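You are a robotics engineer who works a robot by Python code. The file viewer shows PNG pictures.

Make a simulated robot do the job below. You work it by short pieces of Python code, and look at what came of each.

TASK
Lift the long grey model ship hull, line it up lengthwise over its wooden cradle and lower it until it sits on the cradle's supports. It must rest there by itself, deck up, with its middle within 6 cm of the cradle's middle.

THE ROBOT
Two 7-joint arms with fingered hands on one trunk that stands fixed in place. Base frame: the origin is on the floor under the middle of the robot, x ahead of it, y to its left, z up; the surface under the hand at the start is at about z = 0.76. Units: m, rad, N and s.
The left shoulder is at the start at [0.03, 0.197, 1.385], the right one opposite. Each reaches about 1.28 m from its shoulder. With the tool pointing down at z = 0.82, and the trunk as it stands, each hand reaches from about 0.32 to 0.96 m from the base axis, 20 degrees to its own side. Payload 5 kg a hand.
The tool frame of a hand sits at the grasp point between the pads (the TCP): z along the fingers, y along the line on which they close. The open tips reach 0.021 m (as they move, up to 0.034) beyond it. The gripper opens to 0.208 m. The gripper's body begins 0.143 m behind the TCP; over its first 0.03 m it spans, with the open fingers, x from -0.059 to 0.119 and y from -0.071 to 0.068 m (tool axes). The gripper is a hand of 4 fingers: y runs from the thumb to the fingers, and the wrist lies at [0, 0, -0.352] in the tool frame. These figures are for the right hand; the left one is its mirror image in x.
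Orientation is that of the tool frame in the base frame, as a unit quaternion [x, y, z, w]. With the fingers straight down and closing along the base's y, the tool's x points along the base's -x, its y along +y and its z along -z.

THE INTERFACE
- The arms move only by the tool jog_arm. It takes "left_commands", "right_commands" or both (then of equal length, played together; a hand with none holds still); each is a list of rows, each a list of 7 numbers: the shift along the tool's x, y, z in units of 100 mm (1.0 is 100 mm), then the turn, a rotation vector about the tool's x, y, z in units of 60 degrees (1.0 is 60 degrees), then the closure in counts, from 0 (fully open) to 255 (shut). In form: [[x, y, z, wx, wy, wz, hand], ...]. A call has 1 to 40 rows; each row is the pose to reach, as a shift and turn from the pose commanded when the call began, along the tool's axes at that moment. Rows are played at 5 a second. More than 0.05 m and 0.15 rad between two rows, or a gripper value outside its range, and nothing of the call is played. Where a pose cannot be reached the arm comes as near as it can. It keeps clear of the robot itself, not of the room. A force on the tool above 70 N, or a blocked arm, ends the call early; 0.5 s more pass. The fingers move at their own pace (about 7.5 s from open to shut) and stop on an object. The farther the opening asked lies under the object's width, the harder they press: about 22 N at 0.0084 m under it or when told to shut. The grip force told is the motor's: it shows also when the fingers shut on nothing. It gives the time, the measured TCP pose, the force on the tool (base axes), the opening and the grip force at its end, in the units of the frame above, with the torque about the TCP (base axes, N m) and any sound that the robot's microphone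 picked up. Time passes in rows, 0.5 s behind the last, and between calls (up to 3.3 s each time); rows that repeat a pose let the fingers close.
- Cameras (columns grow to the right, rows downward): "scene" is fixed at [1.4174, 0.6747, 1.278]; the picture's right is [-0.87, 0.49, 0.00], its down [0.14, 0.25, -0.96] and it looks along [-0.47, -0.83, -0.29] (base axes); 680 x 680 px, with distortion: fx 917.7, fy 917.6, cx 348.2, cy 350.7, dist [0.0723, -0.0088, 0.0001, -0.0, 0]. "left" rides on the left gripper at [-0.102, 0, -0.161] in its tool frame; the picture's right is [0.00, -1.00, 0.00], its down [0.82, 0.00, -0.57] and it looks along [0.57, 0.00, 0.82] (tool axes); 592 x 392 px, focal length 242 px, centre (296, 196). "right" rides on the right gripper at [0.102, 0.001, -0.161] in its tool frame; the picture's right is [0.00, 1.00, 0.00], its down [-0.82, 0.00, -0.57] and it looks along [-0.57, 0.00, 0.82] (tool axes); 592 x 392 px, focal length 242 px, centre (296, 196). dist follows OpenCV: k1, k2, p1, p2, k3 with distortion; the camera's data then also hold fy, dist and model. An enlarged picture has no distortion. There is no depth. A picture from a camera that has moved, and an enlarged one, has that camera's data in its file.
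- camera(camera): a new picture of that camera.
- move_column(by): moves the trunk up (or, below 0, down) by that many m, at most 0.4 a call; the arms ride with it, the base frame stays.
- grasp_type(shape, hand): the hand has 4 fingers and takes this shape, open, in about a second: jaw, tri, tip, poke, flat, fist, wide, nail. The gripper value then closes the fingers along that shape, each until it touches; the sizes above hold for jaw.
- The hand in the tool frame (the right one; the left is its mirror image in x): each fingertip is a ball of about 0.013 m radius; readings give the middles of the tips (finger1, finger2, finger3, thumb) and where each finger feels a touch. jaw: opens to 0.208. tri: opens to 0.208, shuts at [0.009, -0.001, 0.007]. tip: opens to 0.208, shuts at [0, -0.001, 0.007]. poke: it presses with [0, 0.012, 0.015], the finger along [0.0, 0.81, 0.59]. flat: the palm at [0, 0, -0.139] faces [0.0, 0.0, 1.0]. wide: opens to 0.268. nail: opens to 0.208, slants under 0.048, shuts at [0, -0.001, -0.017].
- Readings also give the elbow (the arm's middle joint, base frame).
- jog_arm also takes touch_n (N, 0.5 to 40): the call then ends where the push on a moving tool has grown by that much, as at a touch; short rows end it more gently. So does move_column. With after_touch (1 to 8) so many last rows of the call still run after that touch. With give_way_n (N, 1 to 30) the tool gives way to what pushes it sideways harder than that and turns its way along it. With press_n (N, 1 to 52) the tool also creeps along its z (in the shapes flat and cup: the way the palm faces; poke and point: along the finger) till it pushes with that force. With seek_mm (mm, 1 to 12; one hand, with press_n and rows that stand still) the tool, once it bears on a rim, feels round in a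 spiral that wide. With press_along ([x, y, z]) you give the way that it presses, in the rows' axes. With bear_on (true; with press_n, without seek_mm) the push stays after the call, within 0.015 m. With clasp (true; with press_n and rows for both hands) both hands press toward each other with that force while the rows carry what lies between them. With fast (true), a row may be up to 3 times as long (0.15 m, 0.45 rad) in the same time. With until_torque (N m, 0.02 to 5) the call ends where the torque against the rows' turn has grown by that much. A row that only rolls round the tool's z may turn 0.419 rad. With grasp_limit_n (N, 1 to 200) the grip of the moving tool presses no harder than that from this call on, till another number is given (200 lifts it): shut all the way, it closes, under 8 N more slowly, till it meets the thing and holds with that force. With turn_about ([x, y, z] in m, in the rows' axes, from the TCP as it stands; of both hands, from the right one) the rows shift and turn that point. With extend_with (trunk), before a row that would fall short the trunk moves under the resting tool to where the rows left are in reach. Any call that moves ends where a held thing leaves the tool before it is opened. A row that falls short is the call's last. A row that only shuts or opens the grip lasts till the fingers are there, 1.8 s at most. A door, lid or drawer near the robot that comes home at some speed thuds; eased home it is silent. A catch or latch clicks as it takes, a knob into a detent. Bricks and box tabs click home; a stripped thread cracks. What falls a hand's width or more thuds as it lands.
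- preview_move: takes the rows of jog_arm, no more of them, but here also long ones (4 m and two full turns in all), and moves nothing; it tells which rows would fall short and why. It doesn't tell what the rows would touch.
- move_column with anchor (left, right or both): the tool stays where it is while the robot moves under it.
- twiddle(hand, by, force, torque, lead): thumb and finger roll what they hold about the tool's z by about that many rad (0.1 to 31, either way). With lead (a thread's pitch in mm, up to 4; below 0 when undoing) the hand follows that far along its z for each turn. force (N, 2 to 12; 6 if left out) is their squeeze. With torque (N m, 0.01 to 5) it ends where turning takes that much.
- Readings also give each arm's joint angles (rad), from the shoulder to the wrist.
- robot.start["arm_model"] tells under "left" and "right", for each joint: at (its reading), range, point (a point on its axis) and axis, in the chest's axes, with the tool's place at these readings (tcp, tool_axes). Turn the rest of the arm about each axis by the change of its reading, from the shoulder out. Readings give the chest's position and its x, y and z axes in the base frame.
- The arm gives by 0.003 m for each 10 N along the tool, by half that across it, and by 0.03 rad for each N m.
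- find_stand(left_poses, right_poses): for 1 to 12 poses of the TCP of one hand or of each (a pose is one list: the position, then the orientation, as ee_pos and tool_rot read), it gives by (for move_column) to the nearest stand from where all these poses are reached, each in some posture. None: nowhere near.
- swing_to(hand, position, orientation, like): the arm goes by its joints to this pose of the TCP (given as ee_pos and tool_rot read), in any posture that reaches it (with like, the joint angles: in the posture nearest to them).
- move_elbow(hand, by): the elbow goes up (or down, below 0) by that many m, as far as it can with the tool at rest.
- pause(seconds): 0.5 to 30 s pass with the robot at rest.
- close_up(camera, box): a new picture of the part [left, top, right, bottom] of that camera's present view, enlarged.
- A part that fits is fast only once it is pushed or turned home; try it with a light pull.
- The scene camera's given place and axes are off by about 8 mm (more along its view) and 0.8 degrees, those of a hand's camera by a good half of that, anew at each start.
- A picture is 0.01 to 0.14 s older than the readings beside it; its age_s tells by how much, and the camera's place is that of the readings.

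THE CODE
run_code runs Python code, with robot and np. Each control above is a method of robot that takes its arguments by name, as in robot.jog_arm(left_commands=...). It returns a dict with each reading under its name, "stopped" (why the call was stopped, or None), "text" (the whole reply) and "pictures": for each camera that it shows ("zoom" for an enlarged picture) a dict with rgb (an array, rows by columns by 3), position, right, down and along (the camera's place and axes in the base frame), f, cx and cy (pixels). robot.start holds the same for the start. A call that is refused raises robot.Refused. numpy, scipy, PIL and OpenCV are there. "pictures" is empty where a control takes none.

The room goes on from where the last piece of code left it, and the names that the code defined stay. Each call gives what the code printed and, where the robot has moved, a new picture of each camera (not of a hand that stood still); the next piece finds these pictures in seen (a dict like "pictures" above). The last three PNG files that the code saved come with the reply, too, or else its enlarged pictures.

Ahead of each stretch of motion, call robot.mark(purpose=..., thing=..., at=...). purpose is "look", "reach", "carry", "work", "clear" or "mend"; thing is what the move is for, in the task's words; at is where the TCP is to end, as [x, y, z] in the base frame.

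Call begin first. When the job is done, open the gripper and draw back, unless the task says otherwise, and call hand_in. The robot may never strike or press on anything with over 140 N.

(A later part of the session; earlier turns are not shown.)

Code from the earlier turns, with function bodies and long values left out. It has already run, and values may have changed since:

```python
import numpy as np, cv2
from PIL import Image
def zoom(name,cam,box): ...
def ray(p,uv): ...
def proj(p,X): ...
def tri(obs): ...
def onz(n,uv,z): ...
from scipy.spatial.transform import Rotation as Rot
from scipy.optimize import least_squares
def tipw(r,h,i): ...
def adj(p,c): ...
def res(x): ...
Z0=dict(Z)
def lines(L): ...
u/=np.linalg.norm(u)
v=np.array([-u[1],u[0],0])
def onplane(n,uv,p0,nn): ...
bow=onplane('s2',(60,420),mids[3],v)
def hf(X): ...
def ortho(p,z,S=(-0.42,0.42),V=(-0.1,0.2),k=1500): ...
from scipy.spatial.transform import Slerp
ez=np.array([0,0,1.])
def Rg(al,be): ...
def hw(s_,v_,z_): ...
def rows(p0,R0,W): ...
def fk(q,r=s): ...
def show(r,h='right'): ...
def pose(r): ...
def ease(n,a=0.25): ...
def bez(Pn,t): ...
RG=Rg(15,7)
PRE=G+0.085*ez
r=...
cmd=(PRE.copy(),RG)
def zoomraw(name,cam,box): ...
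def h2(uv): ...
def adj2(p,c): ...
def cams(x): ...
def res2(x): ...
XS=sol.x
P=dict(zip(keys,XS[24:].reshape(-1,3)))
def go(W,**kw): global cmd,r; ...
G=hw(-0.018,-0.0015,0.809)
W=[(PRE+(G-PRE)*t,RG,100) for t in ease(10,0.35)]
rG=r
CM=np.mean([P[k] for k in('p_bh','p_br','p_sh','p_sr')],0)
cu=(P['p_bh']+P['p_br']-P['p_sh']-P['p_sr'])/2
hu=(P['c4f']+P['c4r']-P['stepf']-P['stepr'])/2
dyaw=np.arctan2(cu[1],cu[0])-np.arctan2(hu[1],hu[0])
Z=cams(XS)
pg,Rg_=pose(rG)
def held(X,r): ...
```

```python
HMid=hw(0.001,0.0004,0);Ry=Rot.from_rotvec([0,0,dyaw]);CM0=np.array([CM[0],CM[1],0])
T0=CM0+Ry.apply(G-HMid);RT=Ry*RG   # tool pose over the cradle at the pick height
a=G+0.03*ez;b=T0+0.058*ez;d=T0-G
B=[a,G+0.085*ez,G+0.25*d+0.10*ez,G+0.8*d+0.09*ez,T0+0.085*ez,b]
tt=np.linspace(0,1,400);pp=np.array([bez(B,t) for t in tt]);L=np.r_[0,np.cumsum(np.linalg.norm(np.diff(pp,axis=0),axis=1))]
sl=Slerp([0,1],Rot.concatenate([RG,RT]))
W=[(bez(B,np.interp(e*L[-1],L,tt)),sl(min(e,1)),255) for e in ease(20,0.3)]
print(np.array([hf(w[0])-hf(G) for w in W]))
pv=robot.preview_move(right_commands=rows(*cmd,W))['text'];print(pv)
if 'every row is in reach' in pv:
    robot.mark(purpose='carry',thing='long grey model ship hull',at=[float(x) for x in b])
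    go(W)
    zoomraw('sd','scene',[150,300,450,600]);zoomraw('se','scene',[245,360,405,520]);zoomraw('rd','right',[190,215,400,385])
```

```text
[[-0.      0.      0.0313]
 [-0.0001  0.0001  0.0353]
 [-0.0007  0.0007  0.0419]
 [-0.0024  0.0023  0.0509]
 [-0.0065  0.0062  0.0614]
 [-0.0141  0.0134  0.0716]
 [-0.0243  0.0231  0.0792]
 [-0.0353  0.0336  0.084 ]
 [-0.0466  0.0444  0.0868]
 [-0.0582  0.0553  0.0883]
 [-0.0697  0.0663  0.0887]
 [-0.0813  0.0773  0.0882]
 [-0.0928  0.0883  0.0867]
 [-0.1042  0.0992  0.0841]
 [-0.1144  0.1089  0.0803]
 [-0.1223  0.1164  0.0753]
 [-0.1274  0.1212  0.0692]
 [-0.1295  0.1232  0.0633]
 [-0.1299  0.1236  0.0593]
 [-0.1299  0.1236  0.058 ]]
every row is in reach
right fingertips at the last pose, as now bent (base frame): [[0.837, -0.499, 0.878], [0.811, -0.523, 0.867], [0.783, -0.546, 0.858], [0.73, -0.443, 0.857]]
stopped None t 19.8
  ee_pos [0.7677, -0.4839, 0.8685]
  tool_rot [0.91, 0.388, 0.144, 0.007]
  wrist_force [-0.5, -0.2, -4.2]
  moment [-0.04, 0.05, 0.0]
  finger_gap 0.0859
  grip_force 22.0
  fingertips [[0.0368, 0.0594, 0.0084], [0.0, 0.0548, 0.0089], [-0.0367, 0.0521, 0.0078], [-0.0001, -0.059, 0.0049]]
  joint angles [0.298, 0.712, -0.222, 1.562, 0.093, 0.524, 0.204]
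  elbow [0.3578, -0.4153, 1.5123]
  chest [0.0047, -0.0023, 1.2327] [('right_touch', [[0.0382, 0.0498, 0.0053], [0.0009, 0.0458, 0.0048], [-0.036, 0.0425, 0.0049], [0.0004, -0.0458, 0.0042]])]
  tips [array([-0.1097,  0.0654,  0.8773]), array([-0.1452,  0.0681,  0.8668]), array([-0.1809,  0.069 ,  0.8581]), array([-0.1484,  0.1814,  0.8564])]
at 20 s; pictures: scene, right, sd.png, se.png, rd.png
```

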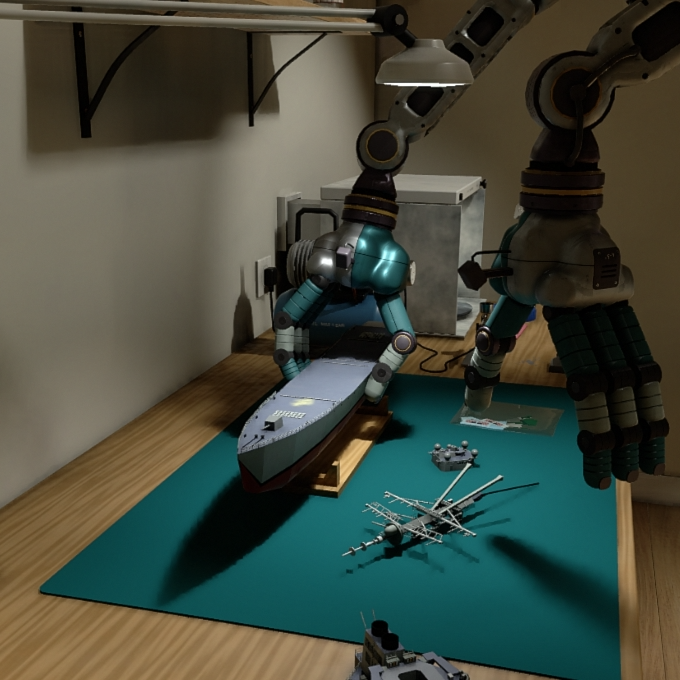

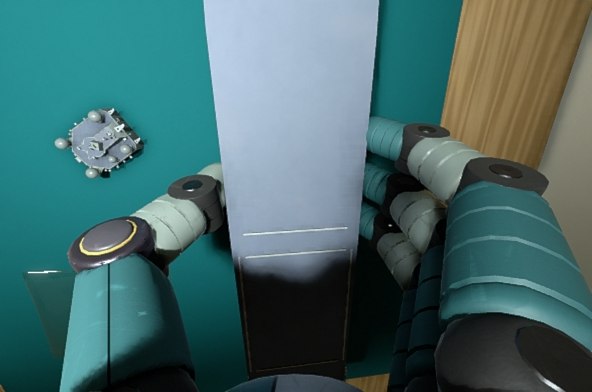

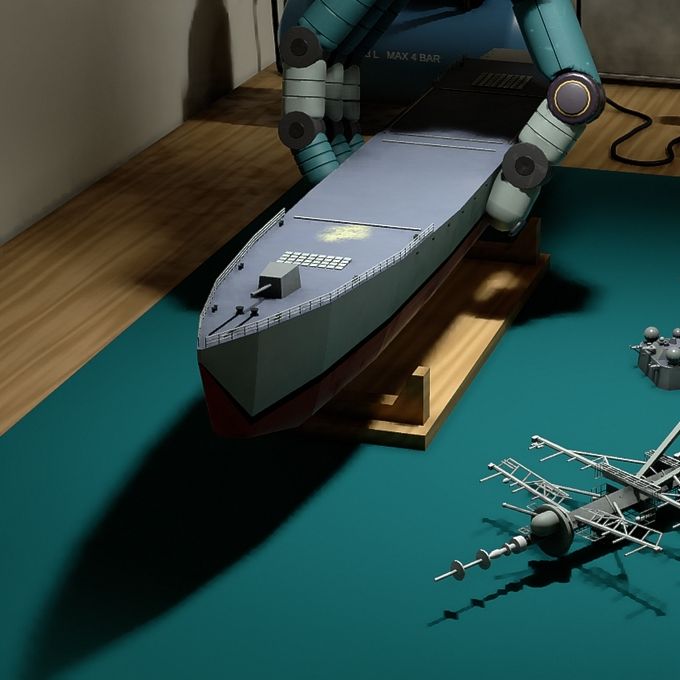

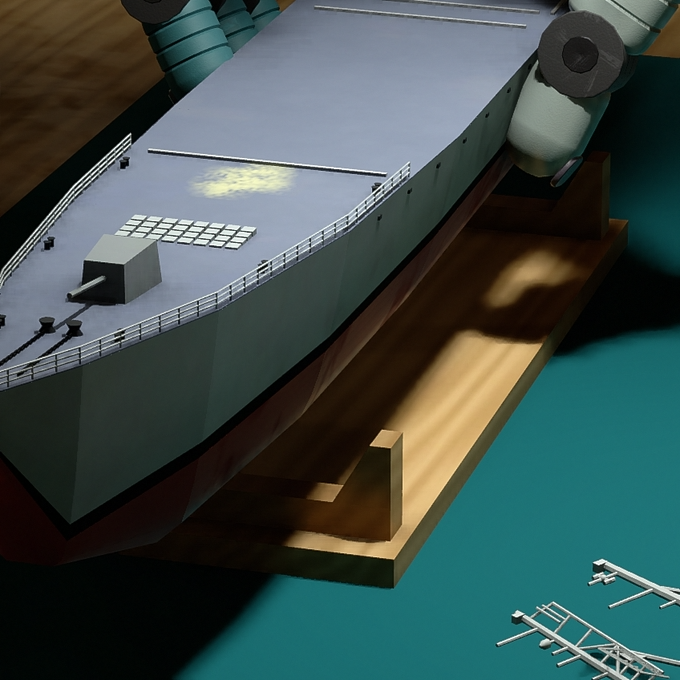

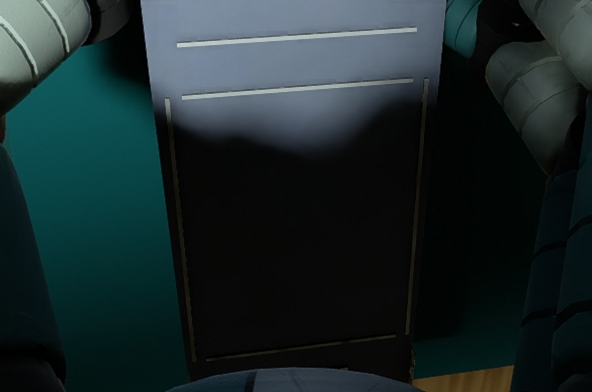

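```python
Z=cams(XS)
P['bow']=onplane('s2',(60,420),HMid,v)
HC=HMid+0.80*ez
cun=cu/np.linalg.norm(cu);cvn=np.cross(ez,cun)
def fit(obs,dz=0.058):
    def T(x,X): return CM0+0.80*ez+x[0]*cun+x[1]*cvn+x[2]*ez+(Rot.from_rotvec(x[3]*cun+x[4]*cvn+x[5]*ez)*Ry).apply(X-HC)
    f=lambda x:np.concatenate([proj(Z[n],T(x,P[k]))-uv for k,n,uv in obs])
    so=least_squares(f,[0,0,dz,0,0,0]);print('along,across,dz',so.x[:3],'roll,pitch(bow down),yaw',np.degrees(so.x[3:]),'res',np.round(so.fun,1));return so.x
x=fit([('c4f','se',(148,151)),('c4r','se',(386,175)),('c3f','se',(314,7)),('c3r','se',(526,26)),('bow','sd',(197,350)),('c3r','rd',(177,45)),('c3f','rd',(417,29.5)),('c2r','rd',(182,97.5)),('c2f','rd',(413,80)),('c1r','rd',(207,359)),('c1f','rd',(396,335.5))])
```

```text
along,across,dz [-0.0008 -0.001   0.0562] roll,pitch(bow down),yaw [-0.5278  0.4324  0.1093] res [-0.5 -0.2 -1.1 -0.3 -0.5 -0.6 -3.  -0.1  1.8 -0.   0.7 -0.3 -2.8  0.1
  0.5 -0.8 -2.3  0.5 -0.1  0.7 -0.2  0.4]
at 20 s; pictures: none, as the robot has not moved
```

```python
p1,R1=cmd;R2=Rot.from_rotvec(np.radians(0.3)*cun-np.radians(0.35)*cvn)*R1;sl=Slerp([0,1],Rot.concatenate([R1,R2]))
ds=[0.003,0.008,0.013,0.018,0.022,0.025,0.0275,0.0295,0.031,0.0322,0.0334,0.0346,0.0358,0.037,0.038]
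W=[(p1-d*ez+min(1,d/0.018)*(0.001*cvn+0.0008*cun),sl(min(1,d/0.018)),255) for d in ds]
robot.mark(purpose='carry',thing='long grey model ship hull',at=[float(x) for x in W[10][0]])
go(W,touch_n=3.5);print(r['text'][:300])
zoomraw('sf','scene',[150,300,450,600]);zoomraw('sg','scene',[245,360,405,520]);zoomraw('re','right',[190,215,400,385])
```

```text
stopped None t 23.4
  ee_pos [0.7675, -0.4827, 0.8316]
  tool_rot [0.91, 0.387, 0.146, 0.002]
  wrist_force [-0.4, 0.2, -1.9]
  moment [0.05, -0.05, 0.02]
  finger_gap 0.0859
  grip_force 22.2
  fingertips [[0.0368, 0.0594, 0.0084], [-0.0004, 0.0545, 0.0085], [-0.0367, 0.0521, 0.0078], [-0.0001, -0.059, 0.0049]]
  joint angles [0.337, 0.764, -0.195, 1.552, 0.108, 0.482, 0.176]
  elbow [0.3668, -0.4249, 1.4873]
  chest [0.0046, -0.0023, 1.2327] [('right_touch', [[0.0378, 0.0484, 0.0053], [0.0004, 0.0453, 0.0055], [-0.0356, 0.0423, 0.0044], [0.0, -0.0469, 0.0045]])]
  tips [array([-0.1091,  0.0663,  0.8402]), array([-0.145 ,  0.0694,  0.8297]), array([-0.1802,  0.0701,  0.8205]), array([-0.1476,  0.1825,  0.82  ])]
time_s: 23.4
left_ee_pos: [0.7511, -0.0418, 0.9343]
left_tool_rot: [-0.001, 1.0, 0.001, -0.001]
left_wrist_force: [-0.4, 0.0, 0.7]
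left_moment: [0.03, 0.02, 0.03]
left_finger_gap: 0.2079
left_grip_force: 0.1
left_shape: jaw
left_fingertips: [[-0.0372, 0.1169, 0.0078], [-0.0002, 0.1166, 0.007], [0.03
at 23 s; pictures: scene, right, sf.png, sg.png, re.png
```

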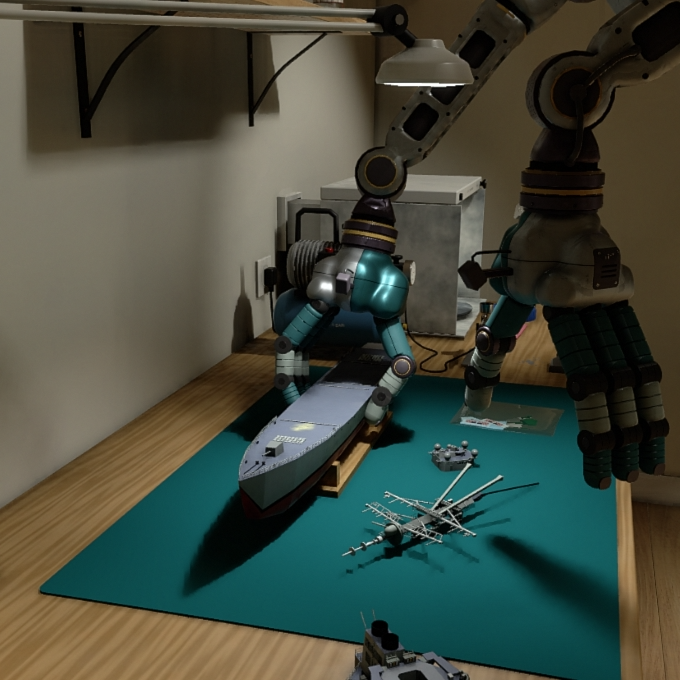

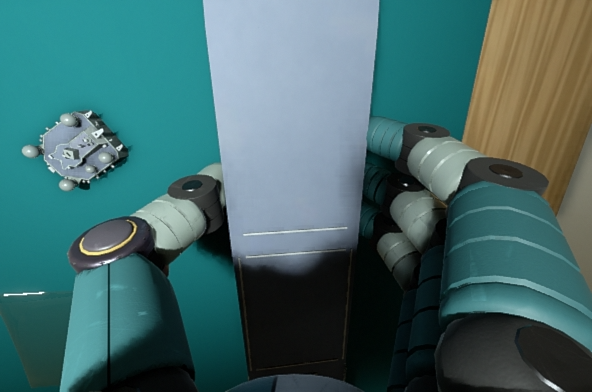

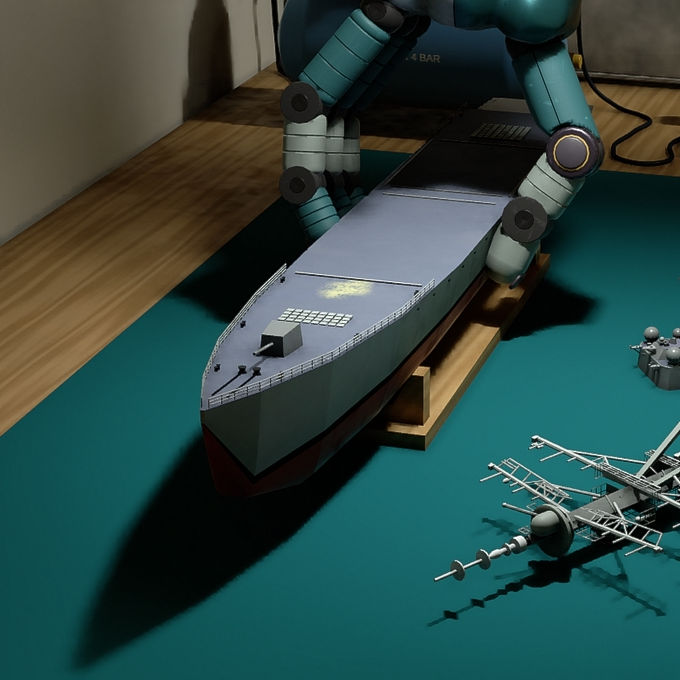

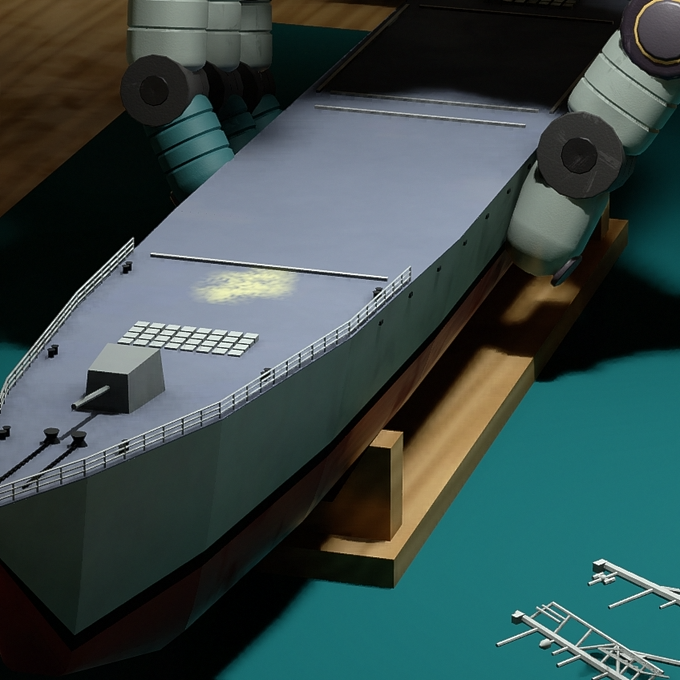

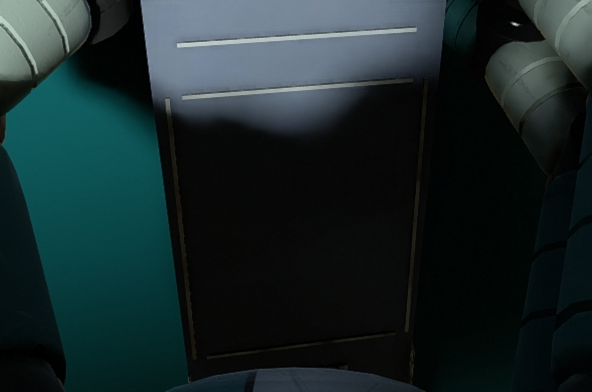

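```python
p1,R1=cmd
robot.mark(purpose='carry',thing='long grey model ship hull',at=[float(x) for x in p1-0.002*ez])
go([(p1-d*ez,R1,255) for d in(0.0007,0.0014,0.002)],touch_n=4)
print('moment along/across',np.array(r['right_moment'])@cun,np.array(r['right_moment'])@cvn)
zoomraw('sf','scene',[150,300,450,600]);zoomraw('sg','scene',[245,360,405,520]);zoomraw('re','right',[190,215,400,385])
```

```text
stopped None t 24.1
  ee_pos [0.7675, -0.4828, 0.8316]
  tool_rot [0.91, 0.387, 0.146, 0.002]
  wrist_force [-0.2, 1.2, -0.6]
  moment [0.04, 0.01, 0.05]
  finger_gap 0.0859
  grip_force 21.9
  fingertips [[0.0368, 0.0594, 0.0084], [-0.0004, 0.0545, 0.0085], [-0.0367, 0.0521, 0.0078], [-0.0001, -0.059, 0.0049]]
  joint angles [0.339, 0.766, -0.195, 1.55, 0.108, 0.483, 0.175]
  elbow [0.368, -0.4268, 1.4868]
  chest [0.0052, -0.003, 1.2324] [('right_touch', [[0.0383, 0.0496, 0.0051], [0.001, 0.0458, 0.0051], [-0.0356, 0.0427, 0.0046], [0.0, -0.0458, 0.0039]])]
  tips [array([-0.1092,  0.0663,  0.8402]), array([-0.1451,  0.0693,  0.8297]), array([-0.1803,  0.0701,  0.8205]), array([-0.1477,  0.1824,  0.82  ])]
moment along/across 0.035369315592394195 -0.021199723186009423
at 24 s; pictures: scene, sf.png, sg.png, re.png
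```

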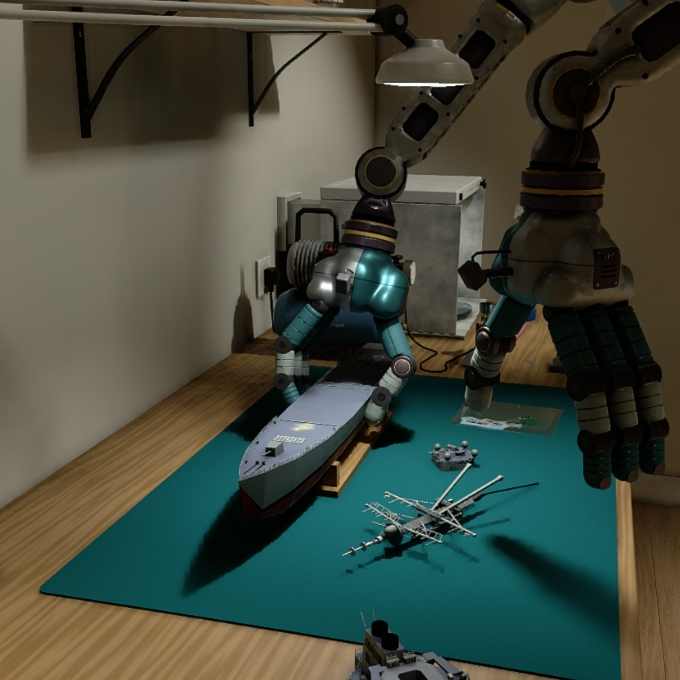

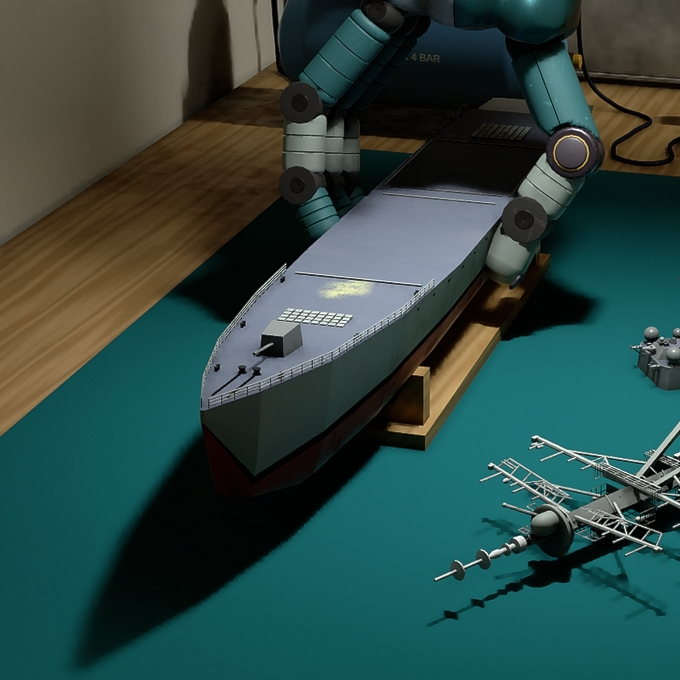

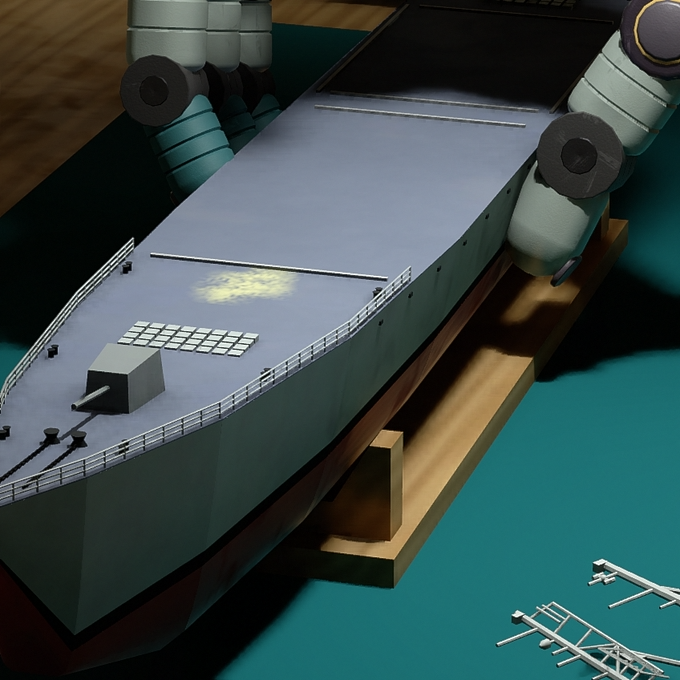

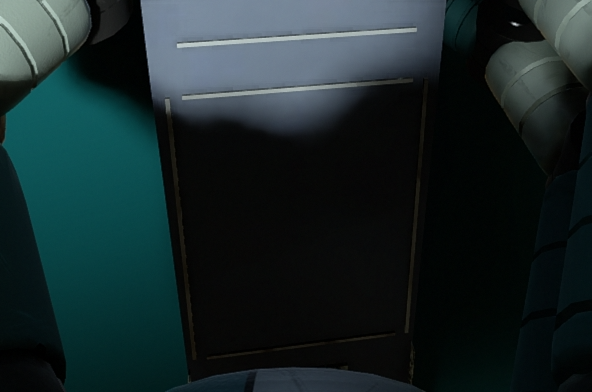

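```python
p1,R1=cmd;END=np.array([0.65,-0.49,1.01])
robot.mark(purpose='clear',thing='long grey model ship hull',at=[float(x) for x in END])
go([(p1,R1,85)])
if r['stopped'] is None and r['right_finger_gap']>0.12:
    B=[p1,p1+0.10*ez,p1+0.15*ez,p1+0.175*ez+np.array([-0.02,0,0]),END]
    pp=np.array([bez(B,t) for t in tt]);L=np.r_[0,np.cumsum(np.linalg.norm(np.diff(pp,axis=0),axis=1))]
    go([(bez(B,np.interp(e*L[-1],L,tt)),R1,0) for e in ease(14,0.3)]);print(r['text'][-400:])
zoomraw('sf','scene',[150,300,450,600]);zoomraw('sg','scene',[245,360,405,520]);zoomraw('sh','scene',[320,325,430,435])
```

```text
stopped None t 26.3
  ee_pos [0.7674, -0.483, 0.8313]
  tool_rot [0.91, 0.387, 0.146, 0.002]
  wrist_force [-0.1, -0.2, -0.1]
  moment [0.0, 0.0, 0.04]
  finger_gap 0.1343
  grip_force 0.0
  fingertips [[0.0368, 0.0832, 0.009], [0.0001, 0.082, 0.0089], [-0.0371, 0.0816, 0.0093], [0.0003, -0.0848, 0.0061]]
  joint angles [0.337, 0.766, -0.197, 1.552, 0.108, 0.482, 0.176]
  elbow [0.368, -0.4268, 1.4868]
  chest [0.0052, -0.0031, 1.2324] [('left_mean force', [-0.06, 0.1, -0.09]), ('right_mean force', [-0.15, -0.06, 0.09])]
  tips [array([-0.1088,  0.0425,  0.8421]), array([-0.1442,  0.0419,  0.8324]), array([-0.1799,  0.0405,  0.8221]), array([-0.1477,  0.2079,  0.8156])]
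stopped None t 30.1
  ee_pos [0.6491, -0.4893, 1.0118]
  tool_rot [0.911, 0.385, 0.146, 0.002]
  wrist_force [-0.3, 1.1, 0.5]
  moment [-0.03, 0.0, -0.03]
  finger_gap 0.2078
  grip_force 0.1
  fingertips [[0.0367, 0.1173, 0.0081], [0.0001, 0.1167, 0.0084], [-0.0369, 0.1172, 0.0074], [0.0006, -0.1187, 0.0064]]
  joint angles [0.246, 0.342, -0.281, 1.841, 0.035, 0.616, 0.201]
  elbow [0.2197, -0.4041, 1.6263]
  chest [0.0052, -0.0037, 1.2333] []
  tips [array([-0.1983,  0.0864,  1.0274]), array([-0.2335,  0.0854,  1.0173]), array([-0.2694,  0.0834,  1.0086]), array([-0.2366,  0.3194,  0.992 ])]
084], [-0.0369, 0.1172, 0.0074], [0.0006, -0.1187, 0.0064]]
right_joint angles: [0.246, 0.342, -0.281, 1.841, 0.035, 0.616, 0.201]
right_elbow: [0.2197, -0.4041, 1.6263]
right joints allow a turn about the tool's z of: [3.665, -4.014]
trunk travel left (down, up): [-0.087, 0.403]
chest position: [0.0052, -0.0037, 1.2333]
chest axes: [[1.0, 0.0, -0.0041], [0.0, 1.0, 0.0019], [0.0041, -0.0019, 1.0]]
at 30 s; pictures: scene, right, sf.png, sg.png, sh.png
```

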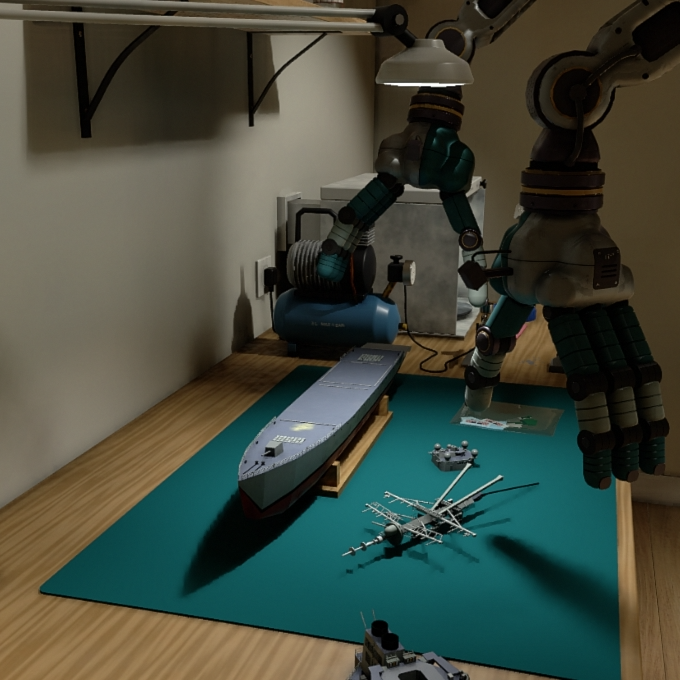

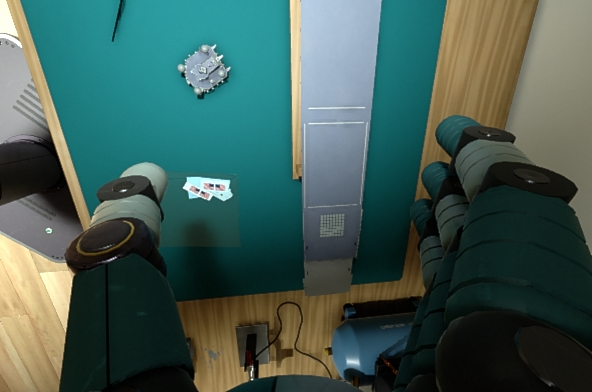

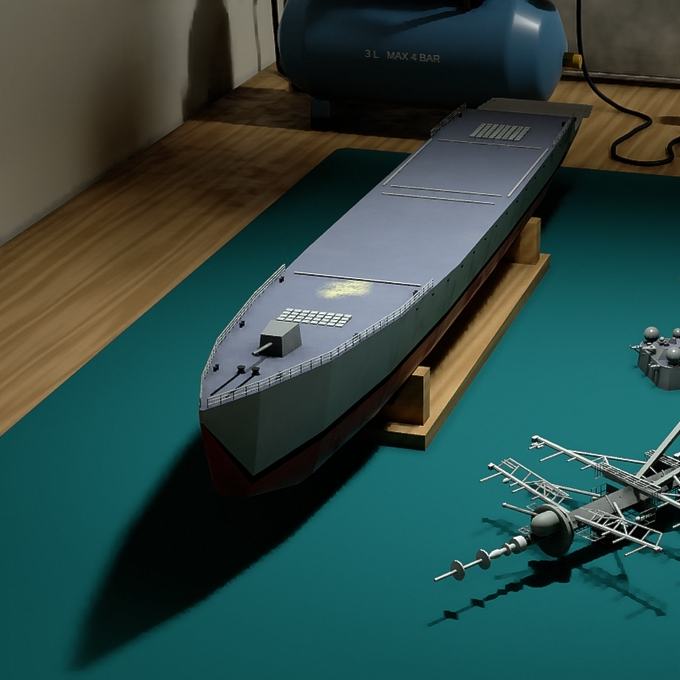

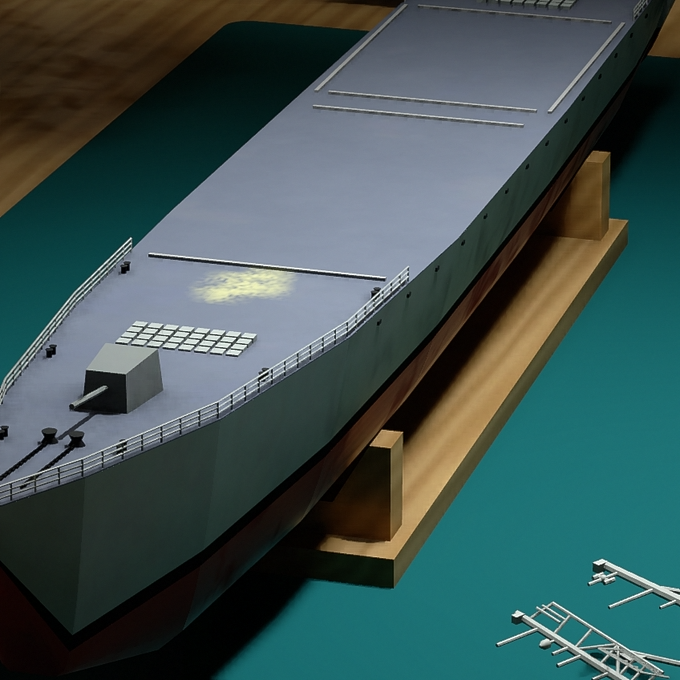

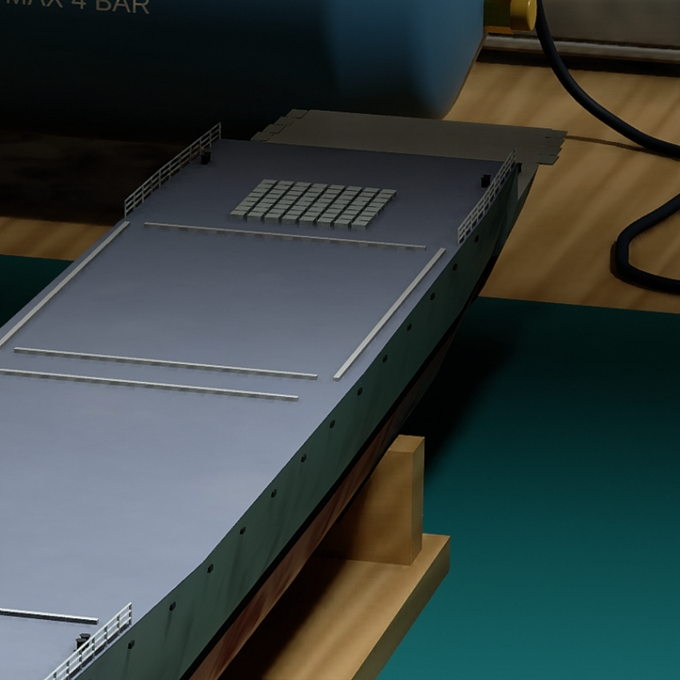

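```python
Z0['rf']=seen['right'];Z=cams(XS)
x=fit([('c4f','sg',(149,255)),('c4r','sg',(385,279)),('c3f','sg',(313,106)),('c3r','sg',(523,125)),('c1f','sh',(145,224)),('c1r','sh',(425,246)),('bow','sf',(200,411)),('c3r','rf',(308,108.5)),('c3f','rf',(365,107)),('c2r','rf',(308,123)),('c2f','rf',(364,121))],0.02)
```

```text
along,across,dz [0.002  0.0004 0.0199] roll,pitch(bow down),yaw [ 0.0775 -0.397   0.0875] res [-0.1  0.6  0.1 -0.4  1.2  0.3 -0.3 -0.1 -0.7 -0.7  0.4  0.5 -0.1 -0.2
  0.9 -1.  -0.  -0.   0.7 -0.3 -0.3  1.1]
at 30 s; pictures: none, as the robot has not moved
```

Request:
hand_in()

```text
Handed in.
```

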